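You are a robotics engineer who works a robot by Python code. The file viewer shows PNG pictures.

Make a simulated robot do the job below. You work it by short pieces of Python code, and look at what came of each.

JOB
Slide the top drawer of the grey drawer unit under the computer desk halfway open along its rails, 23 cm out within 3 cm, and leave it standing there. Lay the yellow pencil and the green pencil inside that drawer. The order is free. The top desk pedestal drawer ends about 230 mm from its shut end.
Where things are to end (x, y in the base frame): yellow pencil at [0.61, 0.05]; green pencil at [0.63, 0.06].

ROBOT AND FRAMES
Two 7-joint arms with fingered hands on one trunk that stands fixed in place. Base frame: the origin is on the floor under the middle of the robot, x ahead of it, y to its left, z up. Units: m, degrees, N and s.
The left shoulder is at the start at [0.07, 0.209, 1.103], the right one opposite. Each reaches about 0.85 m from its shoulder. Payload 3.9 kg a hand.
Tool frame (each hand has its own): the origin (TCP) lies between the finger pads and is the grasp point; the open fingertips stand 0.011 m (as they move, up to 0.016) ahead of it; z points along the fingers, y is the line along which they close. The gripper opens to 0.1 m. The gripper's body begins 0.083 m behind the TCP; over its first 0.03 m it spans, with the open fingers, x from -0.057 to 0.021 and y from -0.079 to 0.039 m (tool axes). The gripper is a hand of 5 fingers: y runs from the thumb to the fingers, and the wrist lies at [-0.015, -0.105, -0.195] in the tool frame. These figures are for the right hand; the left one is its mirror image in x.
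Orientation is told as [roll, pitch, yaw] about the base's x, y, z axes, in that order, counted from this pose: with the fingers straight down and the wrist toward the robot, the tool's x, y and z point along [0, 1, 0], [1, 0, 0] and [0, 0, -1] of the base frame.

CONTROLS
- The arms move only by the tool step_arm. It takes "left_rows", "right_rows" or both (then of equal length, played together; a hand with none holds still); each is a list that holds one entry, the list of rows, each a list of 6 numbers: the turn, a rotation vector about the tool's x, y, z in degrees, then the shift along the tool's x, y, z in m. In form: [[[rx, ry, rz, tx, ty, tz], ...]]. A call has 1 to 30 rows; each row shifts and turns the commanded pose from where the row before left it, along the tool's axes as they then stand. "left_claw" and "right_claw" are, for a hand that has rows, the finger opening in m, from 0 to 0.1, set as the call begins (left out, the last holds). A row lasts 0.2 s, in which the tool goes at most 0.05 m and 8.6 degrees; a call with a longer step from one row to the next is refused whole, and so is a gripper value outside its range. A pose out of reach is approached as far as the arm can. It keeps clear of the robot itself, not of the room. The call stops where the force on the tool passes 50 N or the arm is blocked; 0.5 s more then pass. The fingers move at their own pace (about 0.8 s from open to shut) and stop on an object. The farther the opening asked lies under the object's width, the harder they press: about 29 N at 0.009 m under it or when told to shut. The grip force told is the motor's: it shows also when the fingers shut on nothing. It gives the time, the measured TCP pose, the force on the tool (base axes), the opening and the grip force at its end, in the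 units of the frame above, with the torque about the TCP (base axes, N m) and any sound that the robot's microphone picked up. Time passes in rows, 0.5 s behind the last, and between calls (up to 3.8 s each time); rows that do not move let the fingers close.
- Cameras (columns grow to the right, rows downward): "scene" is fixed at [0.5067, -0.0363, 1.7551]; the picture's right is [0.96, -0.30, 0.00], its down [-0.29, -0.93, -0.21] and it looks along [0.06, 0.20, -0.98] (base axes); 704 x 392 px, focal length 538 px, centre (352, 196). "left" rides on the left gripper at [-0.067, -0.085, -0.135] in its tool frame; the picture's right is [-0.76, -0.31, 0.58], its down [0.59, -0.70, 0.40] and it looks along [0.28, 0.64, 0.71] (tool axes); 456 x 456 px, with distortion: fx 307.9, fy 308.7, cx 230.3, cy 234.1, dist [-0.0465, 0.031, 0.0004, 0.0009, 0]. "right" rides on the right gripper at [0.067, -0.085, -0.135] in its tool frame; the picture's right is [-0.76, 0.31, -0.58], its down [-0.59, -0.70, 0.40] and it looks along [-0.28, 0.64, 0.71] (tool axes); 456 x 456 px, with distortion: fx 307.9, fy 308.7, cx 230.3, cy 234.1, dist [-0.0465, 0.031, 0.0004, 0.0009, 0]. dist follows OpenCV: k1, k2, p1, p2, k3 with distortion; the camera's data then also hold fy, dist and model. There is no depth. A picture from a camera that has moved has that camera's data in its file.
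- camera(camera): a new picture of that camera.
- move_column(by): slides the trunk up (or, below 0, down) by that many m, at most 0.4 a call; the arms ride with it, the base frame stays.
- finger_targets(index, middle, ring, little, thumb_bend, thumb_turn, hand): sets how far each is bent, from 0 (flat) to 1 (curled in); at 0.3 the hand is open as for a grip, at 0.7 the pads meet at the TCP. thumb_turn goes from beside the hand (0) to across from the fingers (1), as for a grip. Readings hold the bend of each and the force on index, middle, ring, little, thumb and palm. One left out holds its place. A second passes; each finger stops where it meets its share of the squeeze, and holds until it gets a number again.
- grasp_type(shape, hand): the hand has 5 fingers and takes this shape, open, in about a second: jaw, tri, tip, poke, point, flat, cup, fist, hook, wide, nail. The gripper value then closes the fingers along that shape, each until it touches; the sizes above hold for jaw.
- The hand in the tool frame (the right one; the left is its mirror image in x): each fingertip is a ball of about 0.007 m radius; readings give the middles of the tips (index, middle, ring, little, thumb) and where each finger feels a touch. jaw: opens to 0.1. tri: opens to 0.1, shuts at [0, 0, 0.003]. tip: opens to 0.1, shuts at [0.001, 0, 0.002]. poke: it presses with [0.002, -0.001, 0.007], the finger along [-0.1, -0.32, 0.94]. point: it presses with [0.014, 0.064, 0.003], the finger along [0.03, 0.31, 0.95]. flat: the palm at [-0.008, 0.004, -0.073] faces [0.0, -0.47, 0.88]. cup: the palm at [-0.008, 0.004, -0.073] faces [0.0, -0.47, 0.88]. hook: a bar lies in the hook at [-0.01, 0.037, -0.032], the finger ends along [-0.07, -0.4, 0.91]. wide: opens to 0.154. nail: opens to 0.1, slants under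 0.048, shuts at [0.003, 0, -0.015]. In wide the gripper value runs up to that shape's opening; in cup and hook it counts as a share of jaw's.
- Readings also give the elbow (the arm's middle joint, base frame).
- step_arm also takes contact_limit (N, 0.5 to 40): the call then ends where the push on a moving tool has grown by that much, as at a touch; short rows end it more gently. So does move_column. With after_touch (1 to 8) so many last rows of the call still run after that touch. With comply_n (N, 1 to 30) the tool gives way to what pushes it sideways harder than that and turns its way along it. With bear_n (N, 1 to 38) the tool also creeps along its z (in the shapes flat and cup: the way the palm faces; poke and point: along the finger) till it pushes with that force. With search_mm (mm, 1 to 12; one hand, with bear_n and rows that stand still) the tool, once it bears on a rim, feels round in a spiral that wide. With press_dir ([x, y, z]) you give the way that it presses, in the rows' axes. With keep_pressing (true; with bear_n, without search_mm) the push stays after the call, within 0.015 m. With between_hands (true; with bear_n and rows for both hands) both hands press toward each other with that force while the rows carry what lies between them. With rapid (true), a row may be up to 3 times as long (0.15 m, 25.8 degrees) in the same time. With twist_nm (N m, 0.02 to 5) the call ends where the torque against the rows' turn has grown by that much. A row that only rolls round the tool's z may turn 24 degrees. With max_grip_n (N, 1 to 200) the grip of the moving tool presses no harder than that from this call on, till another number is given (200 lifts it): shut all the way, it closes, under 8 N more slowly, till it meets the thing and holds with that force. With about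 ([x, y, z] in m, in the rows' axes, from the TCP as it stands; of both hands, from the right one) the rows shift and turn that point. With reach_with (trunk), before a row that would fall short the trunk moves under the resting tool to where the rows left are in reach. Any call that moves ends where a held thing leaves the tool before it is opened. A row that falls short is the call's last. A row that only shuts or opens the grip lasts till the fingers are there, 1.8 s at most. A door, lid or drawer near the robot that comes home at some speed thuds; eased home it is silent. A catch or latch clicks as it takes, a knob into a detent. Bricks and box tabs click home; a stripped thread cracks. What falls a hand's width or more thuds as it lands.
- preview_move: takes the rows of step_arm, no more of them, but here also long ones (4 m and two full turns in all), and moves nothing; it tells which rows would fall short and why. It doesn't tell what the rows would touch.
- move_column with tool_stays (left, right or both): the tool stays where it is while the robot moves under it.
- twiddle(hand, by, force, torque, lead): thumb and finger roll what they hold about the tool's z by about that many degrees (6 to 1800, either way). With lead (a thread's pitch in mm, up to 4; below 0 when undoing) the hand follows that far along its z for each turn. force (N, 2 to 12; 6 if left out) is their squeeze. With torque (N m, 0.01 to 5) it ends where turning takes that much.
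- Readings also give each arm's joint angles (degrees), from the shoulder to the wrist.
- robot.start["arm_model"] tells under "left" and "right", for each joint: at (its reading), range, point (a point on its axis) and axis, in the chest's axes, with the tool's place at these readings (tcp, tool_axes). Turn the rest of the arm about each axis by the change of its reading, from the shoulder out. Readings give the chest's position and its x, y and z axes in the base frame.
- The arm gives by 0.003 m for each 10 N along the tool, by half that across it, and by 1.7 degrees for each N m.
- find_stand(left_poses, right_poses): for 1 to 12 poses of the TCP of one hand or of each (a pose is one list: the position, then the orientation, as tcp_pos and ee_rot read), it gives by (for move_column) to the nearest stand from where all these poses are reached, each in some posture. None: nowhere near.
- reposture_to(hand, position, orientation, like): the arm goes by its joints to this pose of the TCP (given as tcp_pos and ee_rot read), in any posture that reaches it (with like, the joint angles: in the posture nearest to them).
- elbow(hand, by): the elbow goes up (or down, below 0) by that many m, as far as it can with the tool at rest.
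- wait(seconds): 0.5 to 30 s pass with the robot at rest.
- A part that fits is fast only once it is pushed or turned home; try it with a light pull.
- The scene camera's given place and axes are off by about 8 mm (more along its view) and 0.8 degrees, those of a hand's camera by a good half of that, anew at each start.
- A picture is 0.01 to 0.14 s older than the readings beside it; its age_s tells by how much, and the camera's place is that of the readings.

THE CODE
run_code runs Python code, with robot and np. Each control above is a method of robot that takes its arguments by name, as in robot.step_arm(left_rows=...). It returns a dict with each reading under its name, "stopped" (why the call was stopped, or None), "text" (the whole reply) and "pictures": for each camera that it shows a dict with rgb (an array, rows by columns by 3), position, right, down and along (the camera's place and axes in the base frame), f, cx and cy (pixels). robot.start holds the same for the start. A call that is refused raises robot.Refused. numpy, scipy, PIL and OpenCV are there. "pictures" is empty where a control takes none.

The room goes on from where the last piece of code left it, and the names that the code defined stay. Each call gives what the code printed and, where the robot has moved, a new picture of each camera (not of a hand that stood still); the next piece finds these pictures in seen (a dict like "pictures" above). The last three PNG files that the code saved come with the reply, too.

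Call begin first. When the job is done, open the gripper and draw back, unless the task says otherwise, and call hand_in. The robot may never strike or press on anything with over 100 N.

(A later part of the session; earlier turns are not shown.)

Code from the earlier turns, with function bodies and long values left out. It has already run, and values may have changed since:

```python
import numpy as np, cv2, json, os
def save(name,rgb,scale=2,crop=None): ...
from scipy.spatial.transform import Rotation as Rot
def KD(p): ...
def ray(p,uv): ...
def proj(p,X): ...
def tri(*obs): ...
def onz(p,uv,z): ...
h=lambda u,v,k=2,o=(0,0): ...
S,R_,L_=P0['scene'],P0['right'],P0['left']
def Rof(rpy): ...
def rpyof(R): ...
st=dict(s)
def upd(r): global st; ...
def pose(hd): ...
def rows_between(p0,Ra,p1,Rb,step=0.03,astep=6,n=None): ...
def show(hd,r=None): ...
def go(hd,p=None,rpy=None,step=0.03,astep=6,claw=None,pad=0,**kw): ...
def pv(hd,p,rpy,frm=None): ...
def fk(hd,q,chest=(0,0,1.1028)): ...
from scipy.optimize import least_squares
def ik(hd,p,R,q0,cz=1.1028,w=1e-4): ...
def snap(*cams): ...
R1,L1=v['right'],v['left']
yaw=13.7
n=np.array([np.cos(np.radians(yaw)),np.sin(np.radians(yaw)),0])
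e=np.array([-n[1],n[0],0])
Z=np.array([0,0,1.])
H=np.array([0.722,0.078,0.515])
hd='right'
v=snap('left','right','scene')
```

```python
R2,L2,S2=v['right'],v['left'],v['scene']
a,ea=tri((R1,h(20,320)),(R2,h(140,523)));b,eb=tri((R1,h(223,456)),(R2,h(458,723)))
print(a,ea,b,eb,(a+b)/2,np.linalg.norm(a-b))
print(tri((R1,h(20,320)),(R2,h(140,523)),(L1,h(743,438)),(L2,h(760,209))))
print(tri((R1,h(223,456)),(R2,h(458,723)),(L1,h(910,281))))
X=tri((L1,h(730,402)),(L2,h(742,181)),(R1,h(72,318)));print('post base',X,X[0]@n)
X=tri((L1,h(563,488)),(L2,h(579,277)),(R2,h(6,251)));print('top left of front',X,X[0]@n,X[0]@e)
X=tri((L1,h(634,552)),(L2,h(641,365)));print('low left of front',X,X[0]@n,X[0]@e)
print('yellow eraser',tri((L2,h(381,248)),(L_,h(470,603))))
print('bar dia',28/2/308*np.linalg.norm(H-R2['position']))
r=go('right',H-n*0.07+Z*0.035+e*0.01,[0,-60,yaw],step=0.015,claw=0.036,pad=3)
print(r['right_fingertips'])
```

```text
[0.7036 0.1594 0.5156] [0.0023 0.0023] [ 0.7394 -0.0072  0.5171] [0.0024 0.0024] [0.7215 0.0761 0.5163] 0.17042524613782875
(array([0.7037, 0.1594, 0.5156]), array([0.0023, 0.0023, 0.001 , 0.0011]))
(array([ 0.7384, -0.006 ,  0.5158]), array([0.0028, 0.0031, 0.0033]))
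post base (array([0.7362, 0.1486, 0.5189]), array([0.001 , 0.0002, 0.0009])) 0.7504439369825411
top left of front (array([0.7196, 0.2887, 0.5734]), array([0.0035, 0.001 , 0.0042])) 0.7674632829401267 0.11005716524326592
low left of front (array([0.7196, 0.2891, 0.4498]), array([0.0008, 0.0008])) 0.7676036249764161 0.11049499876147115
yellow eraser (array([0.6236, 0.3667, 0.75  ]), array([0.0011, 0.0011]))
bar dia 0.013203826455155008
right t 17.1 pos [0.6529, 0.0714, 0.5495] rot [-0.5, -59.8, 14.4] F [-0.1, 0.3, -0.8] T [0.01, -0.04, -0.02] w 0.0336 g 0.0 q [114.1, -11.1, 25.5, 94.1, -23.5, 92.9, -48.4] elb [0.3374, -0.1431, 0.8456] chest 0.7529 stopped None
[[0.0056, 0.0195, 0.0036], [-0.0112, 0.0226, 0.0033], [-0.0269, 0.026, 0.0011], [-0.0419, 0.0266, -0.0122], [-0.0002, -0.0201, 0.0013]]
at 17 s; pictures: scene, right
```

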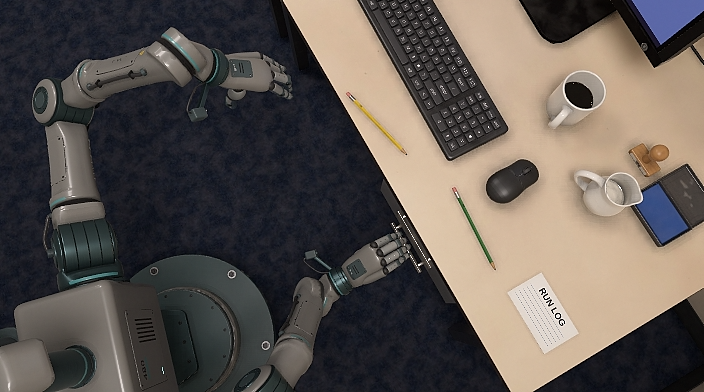

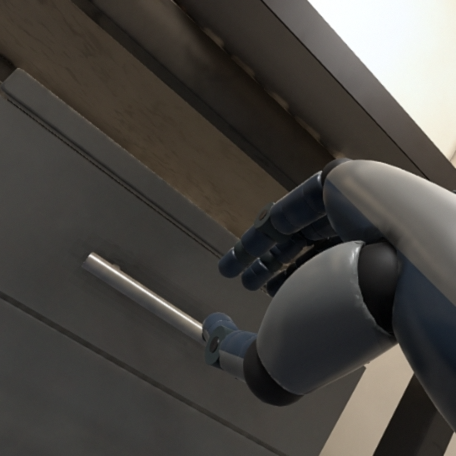

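```python
R3=seen['right']
OBS=[]
def ob(name,*l):
    for cam,p,uv in l: OBS.append((name,cam,p,np.array(uv,float)))
ob('h1L',('r',R1,h(20,320)),('r',R2,h(140,523)),('l',L1,h(743,438)),('l',L2,h(760,209)),('l',L_,h(772,497)),('r',R3,(87,260.5)))
ob('h1R',('r',R1,h(223,456)),('r',R2,h(458,723)),('r',R_,h(131,471)),('l',L1,h(910,281)))
ob('h2L',('l',L_,h(799,548)),('l',L1,h(798,528)),('l',L2,h(797,327)),('s',S,h(797,422)))
ob('h3L',('l',L_,h(824,598)),('l',L1,h(850,616)),('l',L2,h(827,433)),('s',S,h(784,446)))
ob('h2R',('r',R_,h(105,524)),('r',R1,h(162,539)),('s',S,h(860,536)))
ob('h3R',('r',R_,h(82,575)),('r',R1,h(103,619)),('s',S,h(840,545)))
ob('gE',('s',S,h(908,375)),('r',R1,h(246,78)),('r',R_,h(77,182)),('l',L_,h(709,275)),('l',L1,h(609,138)))
ob('gT',('s',S,h(991,541)),('r',R1,h(465,282)),('r',R_,h(295,349)))
ob('yT',('s',S,h(814,310)),('l',L1,h(527,272)),('l',L_,h(632,408)))
ob('yE',('s',S,h(695,186)),('l',L2,h(381,248)),('l',L_,h(470,603)))
ob('c1',('s',S,h(1015,585)),('r',R_,h(345,387)),('r',R1,h(516,331)))
ob('c2',('s',S,h(1084,545)),('r',R_,h(378,328)),('r',R1,h(529,286)))
ob('c3',('s',S,h(1090,708)),('r',R_,h(472,475)))
ob('bL',('l',L1,h(772,696)),('l',L_,h(748,645)),('l',L2,h(748,533)))
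ob('bR',('r',R1,h(182,674)),('r',R_,h(163,610)))
ob('fTL',('l',L1,h(563,488)),('l',L2,h(579,277)),('r',R2,h(6,251)),('r',R3,(2,93)))
ob('postL',('l',L1,h(730,402)),('l',L2,h(742,181)),('r',R1,h(72,318)))
CAL={c:np.zeros(6) for c in 'srl'}
def cor(p,c,x=None):
    x=CAL[c] if x is None else x
    A=np.array([p['right'],p['down'],p['along']]).T
    B=A@Rot.from_rotvec(x[:3]).as_matrix()
    q=dict(p);q.update(position=np.array(p['position'])+A@x[3:],right=B[:,0],down=B[:,1],along=B[:,2]);return q
def ba():
    names=sorted({o[0] for o in OBS})
    X0=[tri(*[(o[2],o[3]) for o in OBS if o[0]==nm])[0] for nm in names]
    sig=np.r_[[np.radians(.6)]*3,.006,.006,.012,([np.radians(.35)]*3+[.0035]*3)*2]
    def f(x):
        cal={c:x[6*i:6*i+6] for i,c in enumerate('srl')};X=x[18:].reshape(-1,3)
        res=[(proj(cor(p,c,cal[c]),X[names.index(nm)])[0]-uv)/1.0 for nm,c,p,uv in OBS]
        return np.r_[np.concatenate(res),x[:18]/sig]
    r=least_squares(f,np.r_[np.zeros(18),np.ravel(X0)],loss='soft_l1',x_scale=0.01)
    for i,c in enumerate('srl'): CAL[c]=r.x[6*i:6*i+6];print(c,np.degrees(CAL[c][:3]),CAL[c][3:])
    rr=r.fun[:-18].reshape(-1,2);print('rms',np.sqrt((rr**2).mean()),[(o[0],o[1],x.round(1).tolist()) for o,x in zip(OBS,rr) if np.linalg.norm(x)>2])
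    return dict(zip(names,r.x[18:].reshape(-1,3)))
PT=ba()
for k,x in PT.items(): print(k,x)
for a,b in [('h1L','h1R'),('h2L','h2R'),('h3L','h3R'),('bL','bR')]:
    d=PT[a]-PT[b];print(np.degrees(np.arctan2(-d[0],d[1])),np.linalg.norm(d))
E=np.array([onz(cor(S,'s'),h(*uv),0.744) for uv in [(566,0),(767,345),(1022,784)]]);print(E,np.degrees(np.arctan2(E[2,0]-E[0,0],E[0,1]-E[2,1])))
```

```text
s [-0.8668  0.1196 -0.3518] [ 0.0035 -0.002  -0.0072]
r [-0.8648  0.003   0.0496] [-0.0014 -0.0007  0.0018]
l [ 0.1553  0.4836 -0.0316] [0.002  0.0003 0.0021]
rms 0.7188194180317328 [('fTL', 'l', [-0.3, -2.1]), ('fTL', 'r', [-4.6, -3.4])]
bL [0.711  0.2911 0.0325]
bR [ 0.7982 -0.1228  0.038 ]
c1 [ 0.7977 -0.1012  0.7415]
c2 [ 0.8726 -0.086   0.7403]
c3 [ 0.8254 -0.225   0.74  ]
fTL [0.7175 0.2837 0.5722]
gE [0.7669 0.1178 0.7424]
gT [ 0.7899 -0.0556  0.743 ]
h1L [0.702  0.1555 0.5121]
h1R [ 0.7366 -0.0091  0.5127]
h2L [0.6999 0.156  0.366 ]
h2R [ 0.7329 -0.0092  0.3701]
h3L [0.6993 0.1581 0.1543]
h3R [ 0.7339 -0.0087  0.1573]
postL [0.7342 0.1437 0.5162]
yE [0.6252 0.3633 0.7449]
yT [0.7003 0.2056 0.7437]
11.887496753393027 0.1682776829027665
11.270431164309793 0.16844847414569158
11.732313196442286 0.17037940224376835
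11.89987221698933 0.42297762222844726
[[ 0.5563  0.5984  0.744 ]
 [ 0.6449  0.1855  0.744 ]
 [ 0.7418 -0.2687  0.744 ]] 12.07470836722309
at 17 s; pictures: none, as the robot has not moved
```

```python
yaw=11.9
n=np.array([np.cos(np.radians(yaw)),np.sin(np.radians(yaw)),0]);e=np.array([-n[1],n[0],0])
H=np.array([0.7195,0.0735,0.5135])
Rg=Rof([0,-60,yaw]);tz=Rg[:,2]
G=H+e*0.012+tz*0.006
go('right',G-tz*0.03,[0,-60,yaw],step=0.01,contact_limit=5,pad=2)
v=snap('right','left');R4=v['right']
r=go('right',G,[0,-60,yaw],step=0.004,contact_limit=4,pad=2)
print(r['text'])
v=snap('right','left','scene');R5=v['right']
save('a.png',R4['rgb'],2);save('b.png',R5['rgb'],2);save('c.png',v['left']['rgb'],4,(256,0,456,200))
```

```text
right t 19.6 pos [0.6959, 0.0805, 0.5244] rot [0.4, -60.0, 11.6] F [-0.4, -0.1, 0.6] T [-0.02, 0.03, 0.03] w 0.0374 g 0.0 q [104.8, -12.5, 25.0, 78.8, -21.0, 85.9, -47.7] elb [0.3475, -0.1334, 0.8004] chest 0.7529 stopped None
right t 21.9 pos [0.7225, 0.0868, 0.5118] rot [0.3, -60.0, 11.5] F [0.3, 0.3, -0.1] T [0.0, -0.01, -0.03] w 0.0374 g 0.1 q [99.0, -13.1, 24.8, 68.5, -20.5, 79.7, -46.2] elb [0.3484, -0.1299, 0.7693] chest 0.7529 stopped None
time: 21.9
left_tcp_pos: [0.459, 0.4006, 0.7475]
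left_ee_rot: [-0.3, 0.0, -4.9]
left_ft_force: [1.0, 0.3, -0.4]
left_mean force: [0.19, -0.11, 0.03]
left_ft_torque: [0.02, 0.0, 0.0]
left_gripper_width: 0.0996
left_grasp_force: 0.0
left_shape: jaw
left_bend: [0.3, 0.3, 0.3, 0.3, 0.3, 0.98]
left_finger forces: [0.0, 0.0, 0.1, 0.1, 0.1, 0.0]
left_fingertips: [[-0.0063, 0.0551, -0.0009], [0.0107, 0.0561, 0.004], [0.0275, 0.058, 0.0], [0.0435, 0.054, -0.0215], [-0.0006, -0.0575, 0.0038]]
left_joint angles: [150.0, 93.7, 64.5, 110.7, -55.7, -105.7, 47.0]
left_elbow: [0.087, 0.497, 0.7536]
right_tcp_pos: [0.7225, 0.0868, 0.5118]
right_ee_rot: [0.3, -60.0, 11.5]
right_ft_force: [0.3, 0.3, -0.1]
right_mean force: [0.0, 0.68, 0.18]
right_ft_torque: [0.0, -0.01, -0.03]
right_gripper_width: 0.0374
right_grasp_force: 0.1
right_shape: jaw
right_bend: [0.56, 0.56, 0.55, 0.56, 0.55, 1.0]
right_finger forces: [0.0, 0.1, 0.0, 0.0, 0.0, 0.0]
right_fingertips: [[0.0056, 0.0254, 0.0035], [-0.0118, 0.0252, 0.0036], [-0.0269, 0.026, 0.0011], [-0.0419, 0.0266, -0.0122], [-0.0004, -0.0253, 0.0021]]
right_joint angles: [99.0, -13.1, 24.8, 68.5, -20.5, 79.7, -46.2]
right_elbow: [0.3484, -0.1299, 0.7693]
right joints allow a turn about the tool's z of: [320.0, -90.0]
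trunk travel left (down, up): [-0.395, 0.445]
chest position: [0.0005, 0.0008, 0.7529]
chest axes: [[1.0, 0.0, 0.0], [0.0, 1.0, 0.0], [0.0, 0.0, 1.0]]
at 22 s; pictures: scene, right, a.png, b.png, c.png
```

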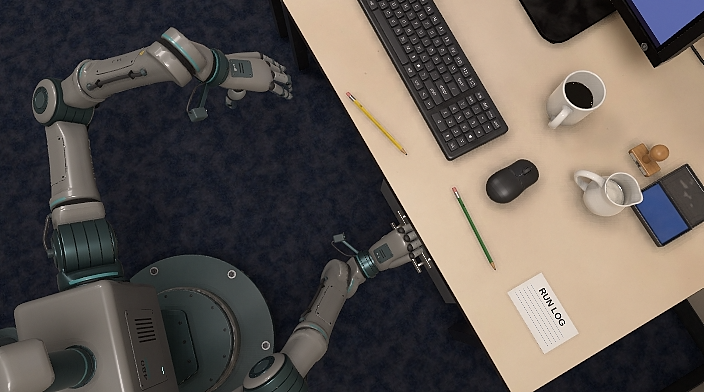

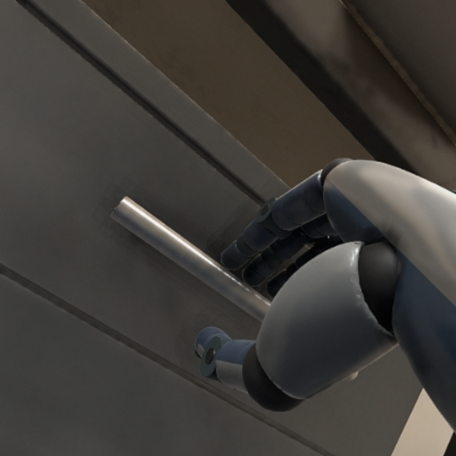

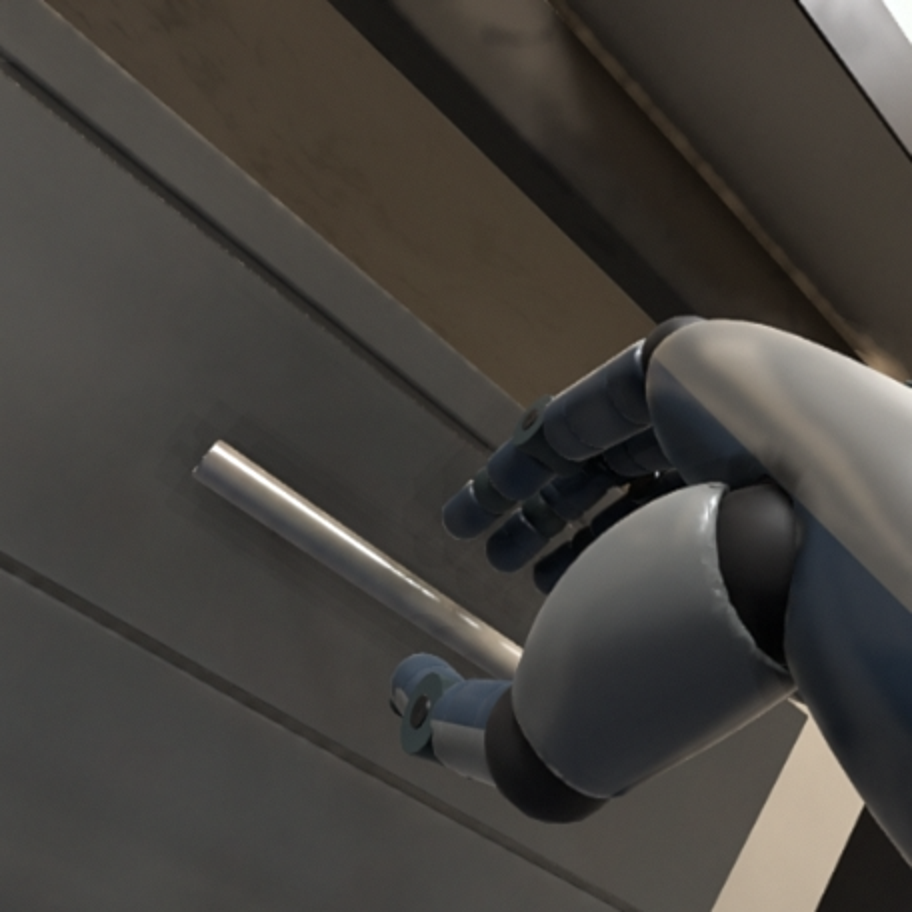

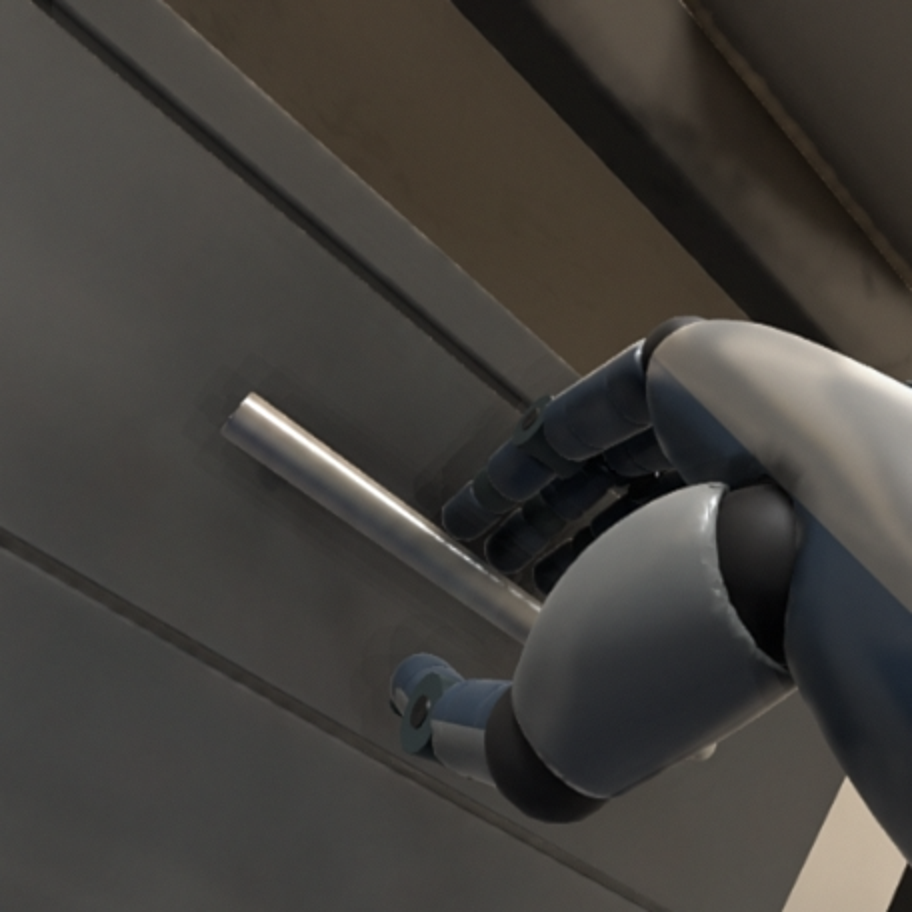

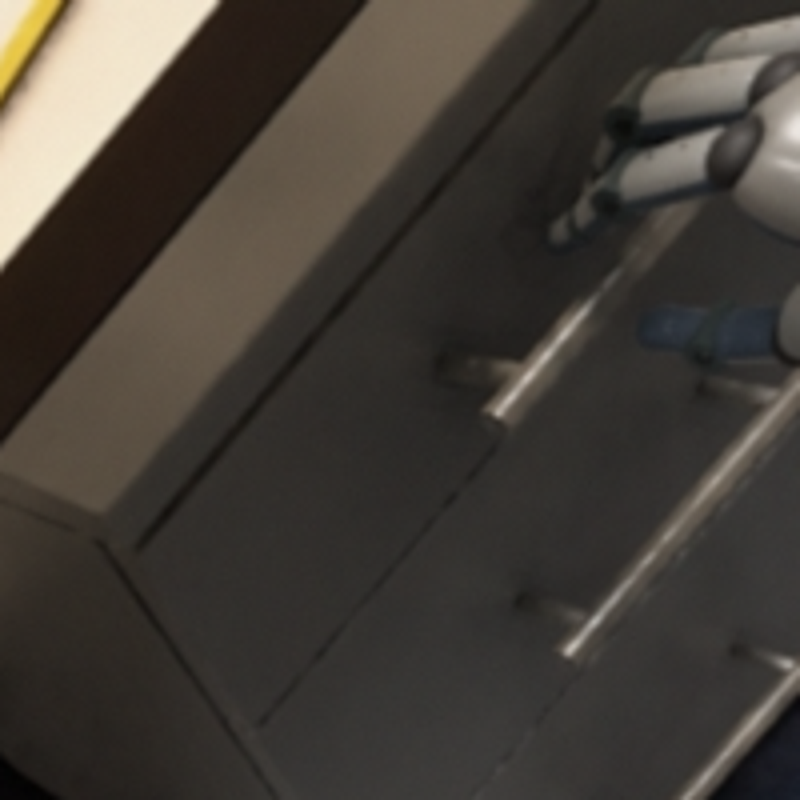

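```python
ob('h1L',('r',R4,h(207,457)),('r',R5,h(237,412)))
ob('h1R',('r',R5,h(712,746)))
PT=ba()
p,R=pose('right')
for k in ['h1L','h1R']: print(PT[k],R.T@(PT[k]-p))
print(proj(cor(R5,'r'),[p+R@np.array(t) for t in st['right_fingertips']])*2)
r=upd(robot.step_arm(right_rows=[[[0]*6]*5],right_claw=0.0,max_grip_n=25))
print(r['text'])
v=snap('left','right')
save('a.png',v['right']['rgb'],2);save('c.png',v['left']['rgb'],4,(256,0,456,200))
```

```text
s [-0.8479  0.0497 -0.405 ] [ 0.0042 -0.0016 -0.0041]
r [-0.785  -0.1543  0.0252] [-0.0023 -0.0001  0.0039]
l [0.1165 0.4707 0.0077] [0.0026 0.001  0.0026]
rms 0.7428067023272666 [('fTL', 'l', [-0.2, -2.6]), ('fTL', 'r', [-4.5, -3.2])]
[0.7006 0.1559 0.512 ] [ 0.0722 -0.0037 -0.0064]
[ 0.7351 -0.0078  0.5124] [-0.0952 -0.0027 -0.0065]
[[471.049  501.265 ]
 [513.7555 534.3212]
 [555.2738 556.6449]
 [621.0359 569.1086]
 [431.9598 666.6694]]
time: 24.9
left_tcp_pos: [0.4598, 0.4003, 0.7482]
left_ee_rot: [-0.3, 0.0, -4.9]
left_ft_force: [-0.3, -0.2, 0.0]
left_mean force: [0.01, 0.02, 0.02]
left_ft_torque: [-0.04, -0.02, 0.01]
left_gripper_width: 0.0996
left_grasp_force: 0.1
left_shape: jaw
left_bend: [0.3, 0.3, 0.3, 0.3, 0.3, 0.98]
left_finger forces: [0.0, 0.0, 0.1, 0.0, 0.0, 0.0]
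left_fingertips: [[-0.0063, 0.0551, -0.0009], [0.0107, 0.0561, 0.004], [0.0275, 0.058, 0.0], [0.0435, 0.054, -0.0215], [-0.0006, -0.0575, 0.0038]]
left_joint angles: [150.0, 93.7, 64.5, 110.7, -55.7, -105.7, 47.0]
left_elbow: [0.087, 0.497, 0.7536]
right_tcp_pos: [0.7243, 0.0869, 0.5106]
right_ee_rot: [-0.7, -60.0, 12.5]
right_ft_force: [3.3, 0.2, 1.0]
right_mean force: [1.48, 0.43, 0.6]
right_ft_torque: [-0.25, -0.04, 0.03]
right_gripper_width: 0.0045
right_grasp_force: 25.3
right_shape: jaw
right_bend: [0.67, 0.69, 0.67, 0.69, 0.71, 1.0]
right_finger forces: [10.8, 5.3, 3.4, 5.0, 20.1, 0.1]
right_fingertips: [[0.0052, 0.0111, 0.0036], [-0.0103, 0.0095, 0.003], [-0.0271, 0.0115, -0.0003], [-0.0431, 0.0107, -0.0106], [0.0001, -0.0047, 0.0021]]
right_touch: [[0.0064, 0.0075, -0.0051], [-0.0099, 0.008, -0.0021], [-0.0273, 0.0085, -0.0028], [-0.0413, 0.0083, -0.0083], [0.0003, -0.0024, -0.0035]]
right_joint angles: [98.8, -13.2, 24.6, 68.0, -20.5, 79.3, -46.5]
right_elbow: [0.3484, -0.1299, 0.7693]
right joints allow a turn about the tool's z of: [320.0, -90.0]
trunk travel left (down, up): [-0.395, 0.445]
chest position: [0.0006, 0.0009, 0.7529]
chest axes: [[1.0, 0.0, -0.0002], [0.0, 1.0, -0.0001], [0.0002, 0.0001, 1.0]]
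at 25 s; pictures: scene, right, a.png, c.png
```

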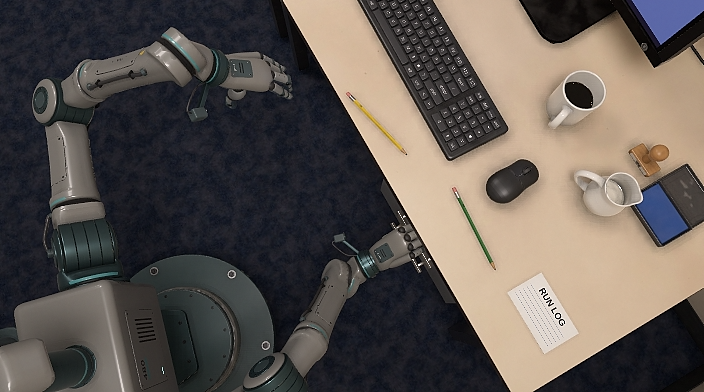

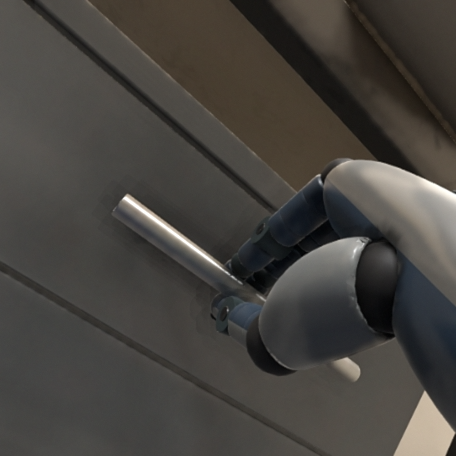

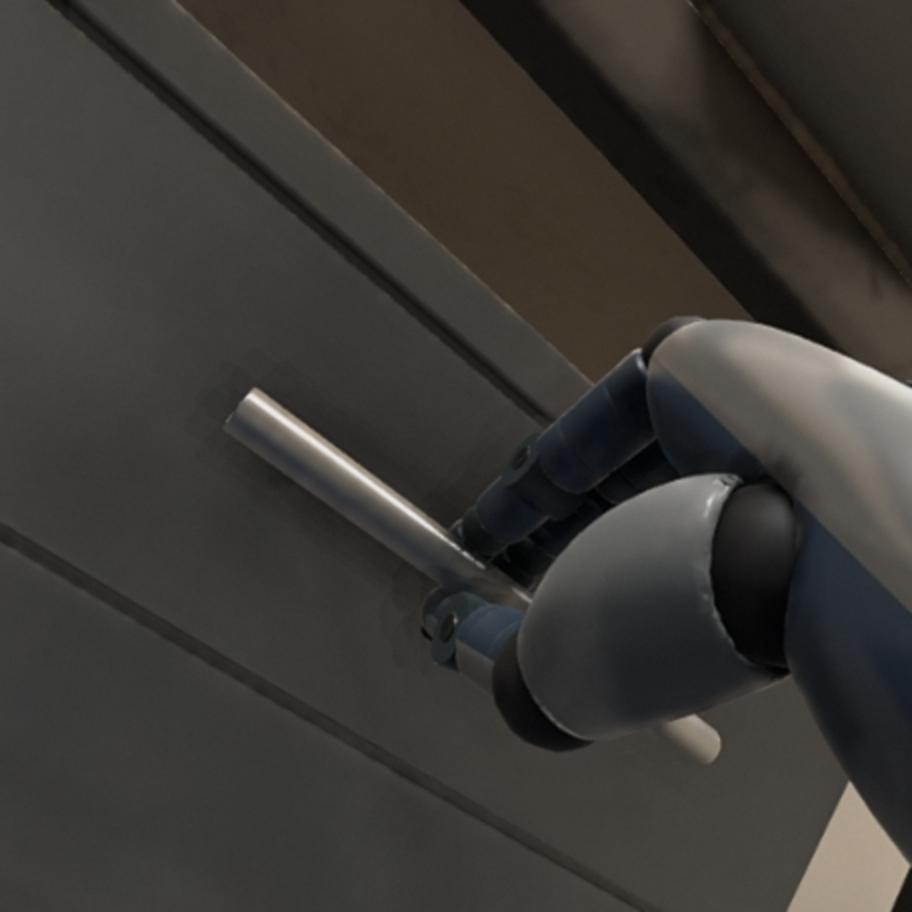

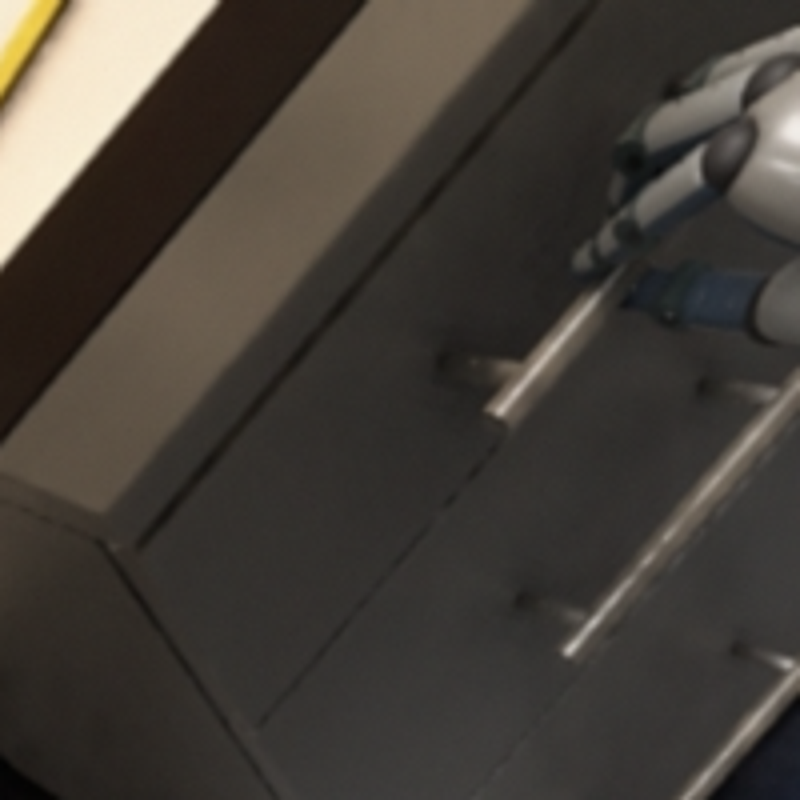

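```python
Pg0,Rg0=pose('right')
pv('right',Pg0-n*0.235,Rg0)
r=go('right',Pg0-n*0.03,None,step=0.004,contact_limit=25,pad=2)
print(r['right_finger forces'],r.get('right_touch'),r['right_mean force'] if 'right_mean force' in r else '',[l for l in r['text'].split('\n') if 'sound' in l])
v=snap('left','right')
save('c.png',v['left']['rgb'],4,(256,0,456,200))
```

```text
every row is in reach
right fingertips at the last pose, as now bent (base frame): [[0.5, 0.045, 0.519], [0.502, 0.03, 0.517], [0.504, 0.013, 0.521], [0.497, -0.004, 0.526], [0.492, 0.038, 0.506]]
right t 27.4 pos [0.6946, 0.0804, 0.5103] rot [-0.7, -60.0, 12.6] F [2.8, -0.6, 0.5] T [-0.23, -0.03, 0.03] w 0.004 g 25.2 q [101.3, -10.0, 27.6, 77.4, -25.1, 86.7, -51.0] elb [0.3505, -0.1432, 0.7827] chest 0.7528 stopped None
[10.9, 5.2, 3.2, 2.7, 19.4, 0.0] [[0.0052, 0.0088, -0.0053], [-0.0108, 0.0081, -0.0031], [-0.0271, 0.0083, -0.0029], [-0.0417, 0.0078, -0.0085], [-0.0003, -0.002, -0.0045]] [2.68, 0.14, 0.99] []
at 27 s; pictures: scene, right, c.png
```

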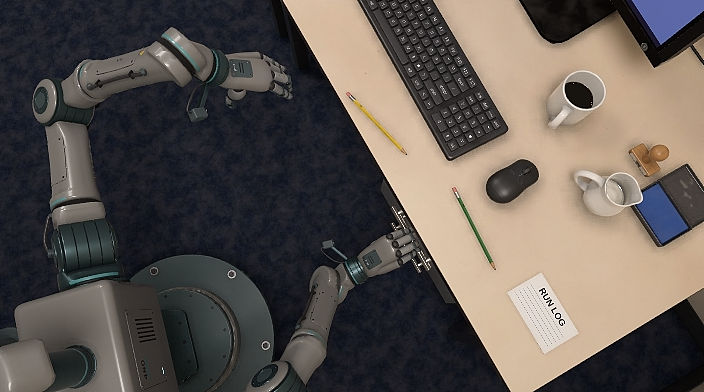

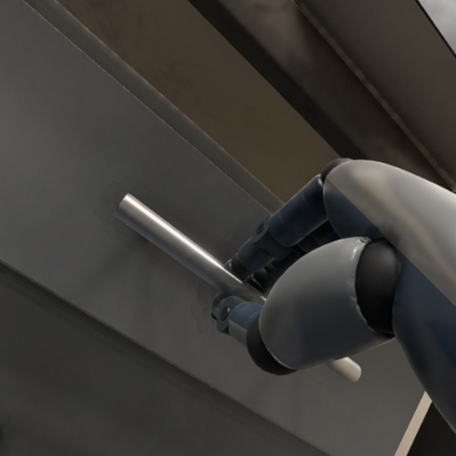

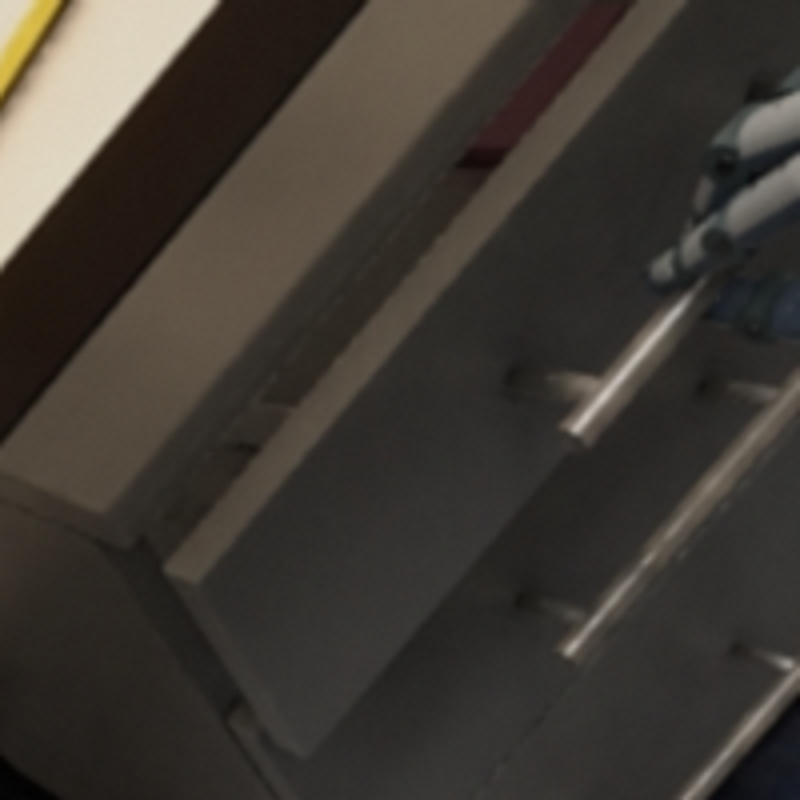

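```python
for d in [0.13,0.2305]:
    r=go('right',Pg0-n*d,Rg0,step=0.005,contact_limit=15,pad=2)
    print(r['right_finger forces'],r.get('right_touch'),r.get('right_mean force'),(Pg0-pose('right')[0])@n)
    if r['stopped']: break
v=snap('left','right','scene')
save('a.png',v['scene']['rgb'],3,(250,130,520,340));save('c.png',v['left']['rgb'],2)
```

```text
right t 31.9 pos [0.5982, 0.0603, 0.5117] rot [-0.2, -59.9, 12.1] F [2.3, -0.7, 0.6] T [-0.17, -0.05, 0.06] w 0.004 g 25.4 q [109.1, -9.8, 27.2, 101.2, -31.8, 109.2, -58.5] elb [0.3442, -0.1453, 0.8184] chest 0.7525 stopped None
[11.0, 5.1, 3.2, 2.0, 18.1, 0.0] [[0.0045, 0.0094, -0.005], [-0.0106, 0.0088, -0.0027], [-0.0283, 0.0073, -0.0031], [-0.043, 0.0075, -0.0097], [0.0, -0.0016, -0.0042]] [2.78, -0.4, 1.44] 0.1288750143528847
right t 37.0 pos [0.4978, 0.0372, 0.5103] rot [-1.1, -60.1, 12.6] F [3.2, -4.2, 3.8] T [-0.27, -0.01, 0.03] w 0.0031 g 25.2 q [110.1, -10.7, 28.5, 119.0, -46.5, 136.8, -74.6] elb [0.3437, -0.1419, 0.8293] chest 0.7542 stopped None
[11.1, 4.5, 3.1, 5.8, 18.3, 0.1] [[0.0081, 0.0074, -0.0059], [-0.0108, 0.0071, -0.0043], [-0.027, 0.0075, -0.0049], [-0.0422, 0.0078, -0.0087], [-0.0005, -0.0027, -0.0047]] [3.64, -3.29, 4.09] 0.23188063313976534
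at 37 s; pictures: scene, right, a.png, c.png
```

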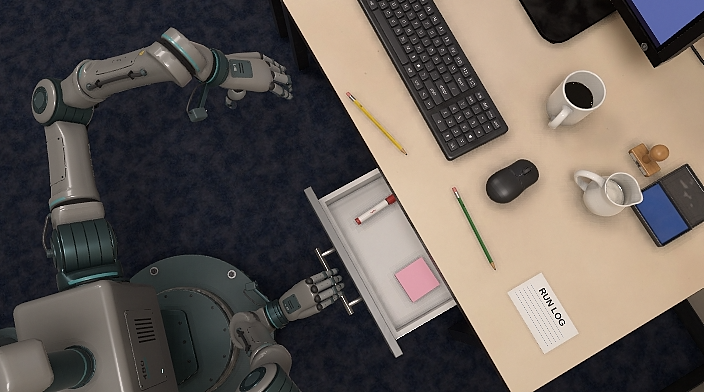

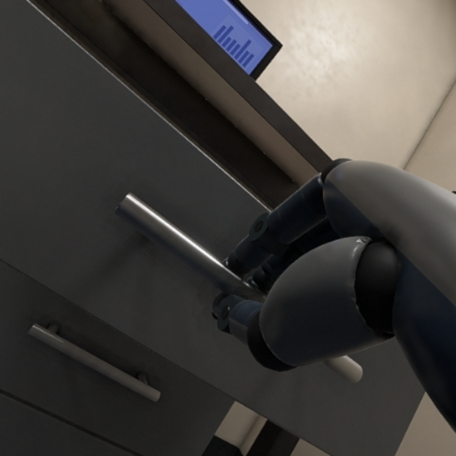

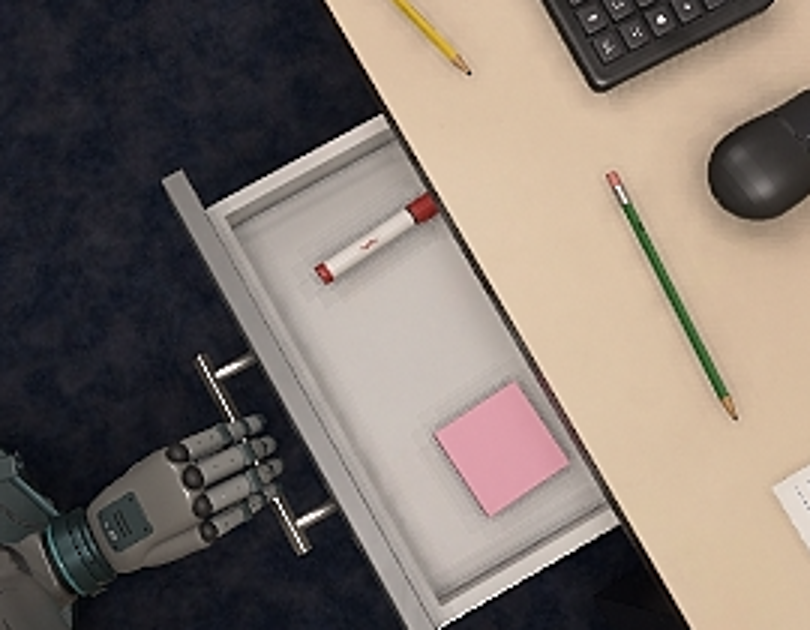

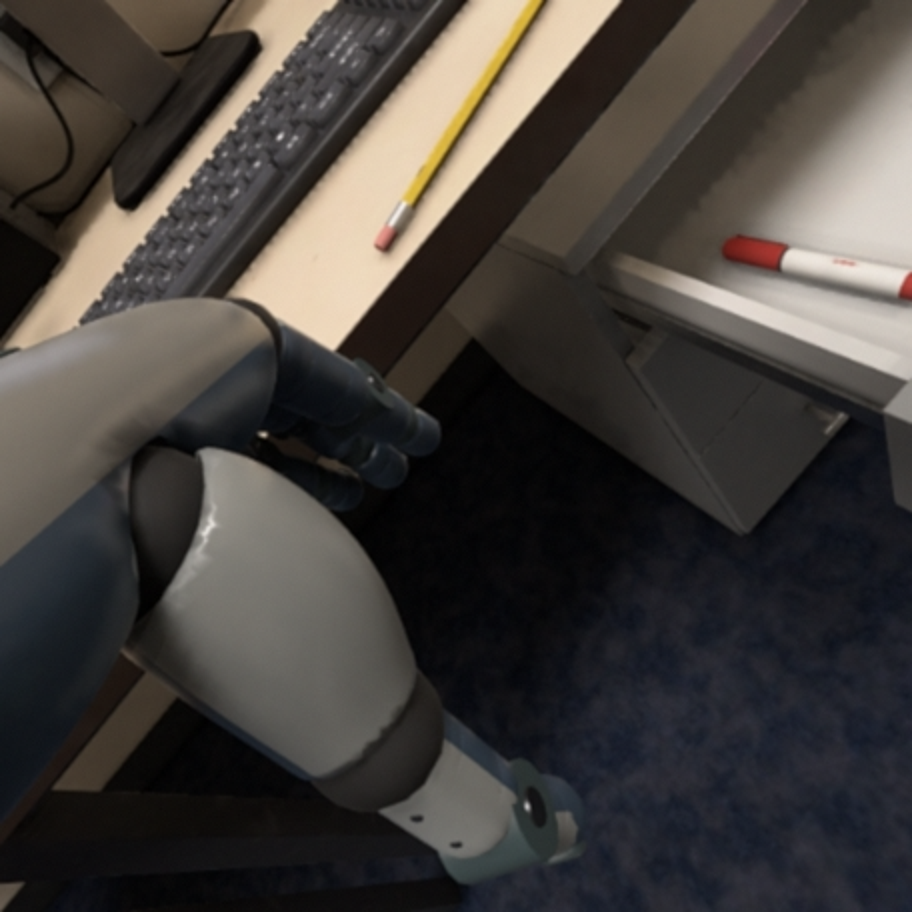

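```python
r=upd(robot.step_arm(right_rows=[[[0]*6]*4],right_claw=0.036));show('right');print(r['right_finger forces'],r['right_fingertips'])
p,R=pose('right')
pv('right',p-R[:,2]*0.04,R)
r=go('right',p-R[:,2]*0.04,None,step=0.005,contact_limit=4,pad=1)
v=snap('right','scene')
save('a.png',v['scene']['rgb'],3,(250,130,520,340))
```

```text
right t 39.6 pos [0.4982, 0.0367, 0.5106] rot [-2.1, -60.0, 13.6] F [0.0, -0.1, -0.2] T [-0.01, -0.01, -0.02] w 0.0357 g 0.0 q [110.3, -10.7, 28.4, 119.1, -46.3, 136.5, -74.8] elb [0.3417, -0.1388, 0.8259] chest 0.7541 stopped None
[0.0, 0.0, 0.0, 0.0, 0.0, 0.0] [[0.0066, 0.0251, 0.0036], [-0.011, 0.0249, 0.0041], [-0.0282, 0.0255, 0.0004], [-0.0412, 0.0278, -0.0119], [0.0004, -0.0261, 0.0031]]
every row is in reach
right fingertips at the last pose, as now bent (base frame): [[0.476, 0.041, 0.549], [0.48, 0.025, 0.549], [0.48, 0.007, 0.552], [0.473, -0.008, 0.559], [0.452, 0.03, 0.505]]
right t 41.9 pos [0.4624, 0.0322, 0.5287] rot [-0.8, -59.8, 12.3] F [0.3, -0.5, 0.4] T [0.0, -0.03, 0.0] w 0.0357 g 0.0 q [115.6, -14.7, 29.9, 126.8, -46.2, 145.3, -76.7] elb [0.3273, -0.1191, 0.8519] chest 0.7541 stopped None
at 42 s; pictures: scene, right, a.png
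```

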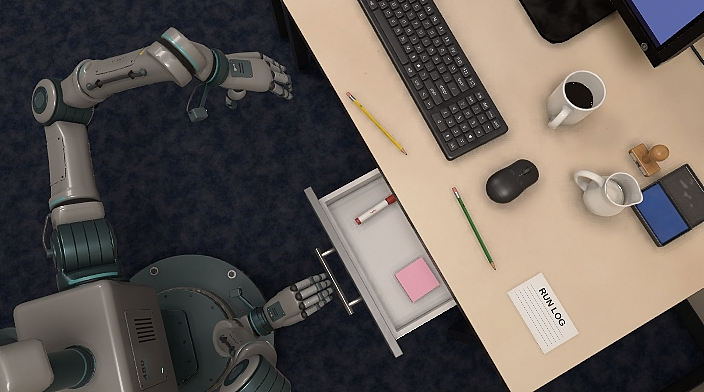

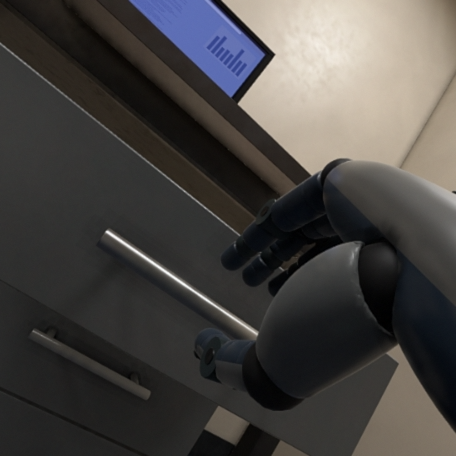

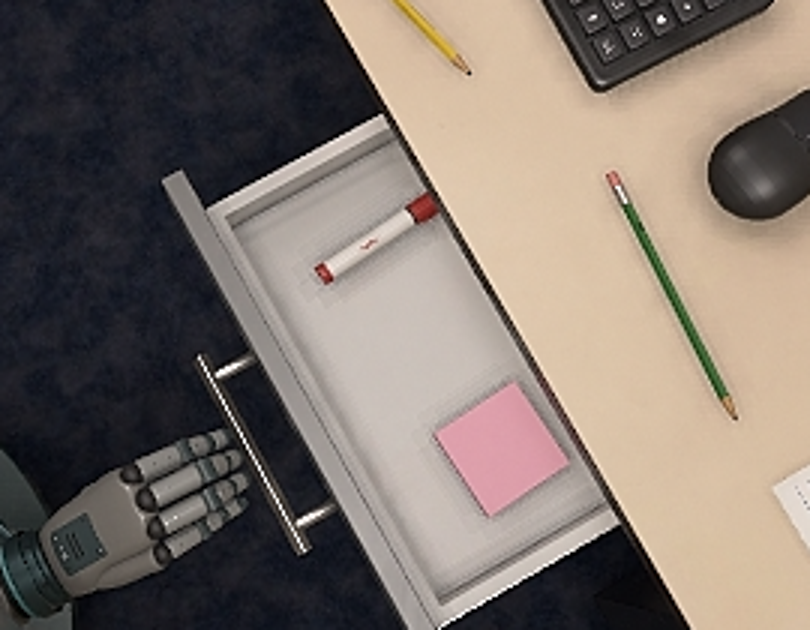

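```python
R6=v['right'];S3=v['scene']
r=upd(robot.move_column(by=0.2));show('right')
go('right',[0.56,-0.03,0.72],[0,0,yaw+10],step=0.02,astep=5)
v=snap('right','left','scene');R7,L3=v['right'],v['left']
save('a.png',R7['rgb'],2);save('b.png',L3['rgb'],2)
```

```text
right t 44.8 pos [0.4638, 0.0322, 0.7287] rot [-0.8, -59.8, 12.3] F [0.4, -0.3, -0.9] T [0.02, 0.0, 0.0] w 0.0357 g 0.1 q [115.2, -14.4, 29.8, 126.6, -46.9, 145.5, -77.2] elb [0.3268, -0.123, 1.0498] chest 0.958 stopped None
right t 47.9 pos [0.5597, -0.0304, 0.7191] rot [-0.2, -0.5, 22.3] F [0.2, 0.3, 0.6] T [0.04, -0.03, -0.01] w 0.0357 g 0.1 q [131.3, 19.6, 35.4, 107.9, 67.3, 29.3, -112.2] elb [0.2943, -0.2887, 1.12] chest 0.9577 stopped None
at 48 s; pictures: scene, right, left, a.png, b.png
```

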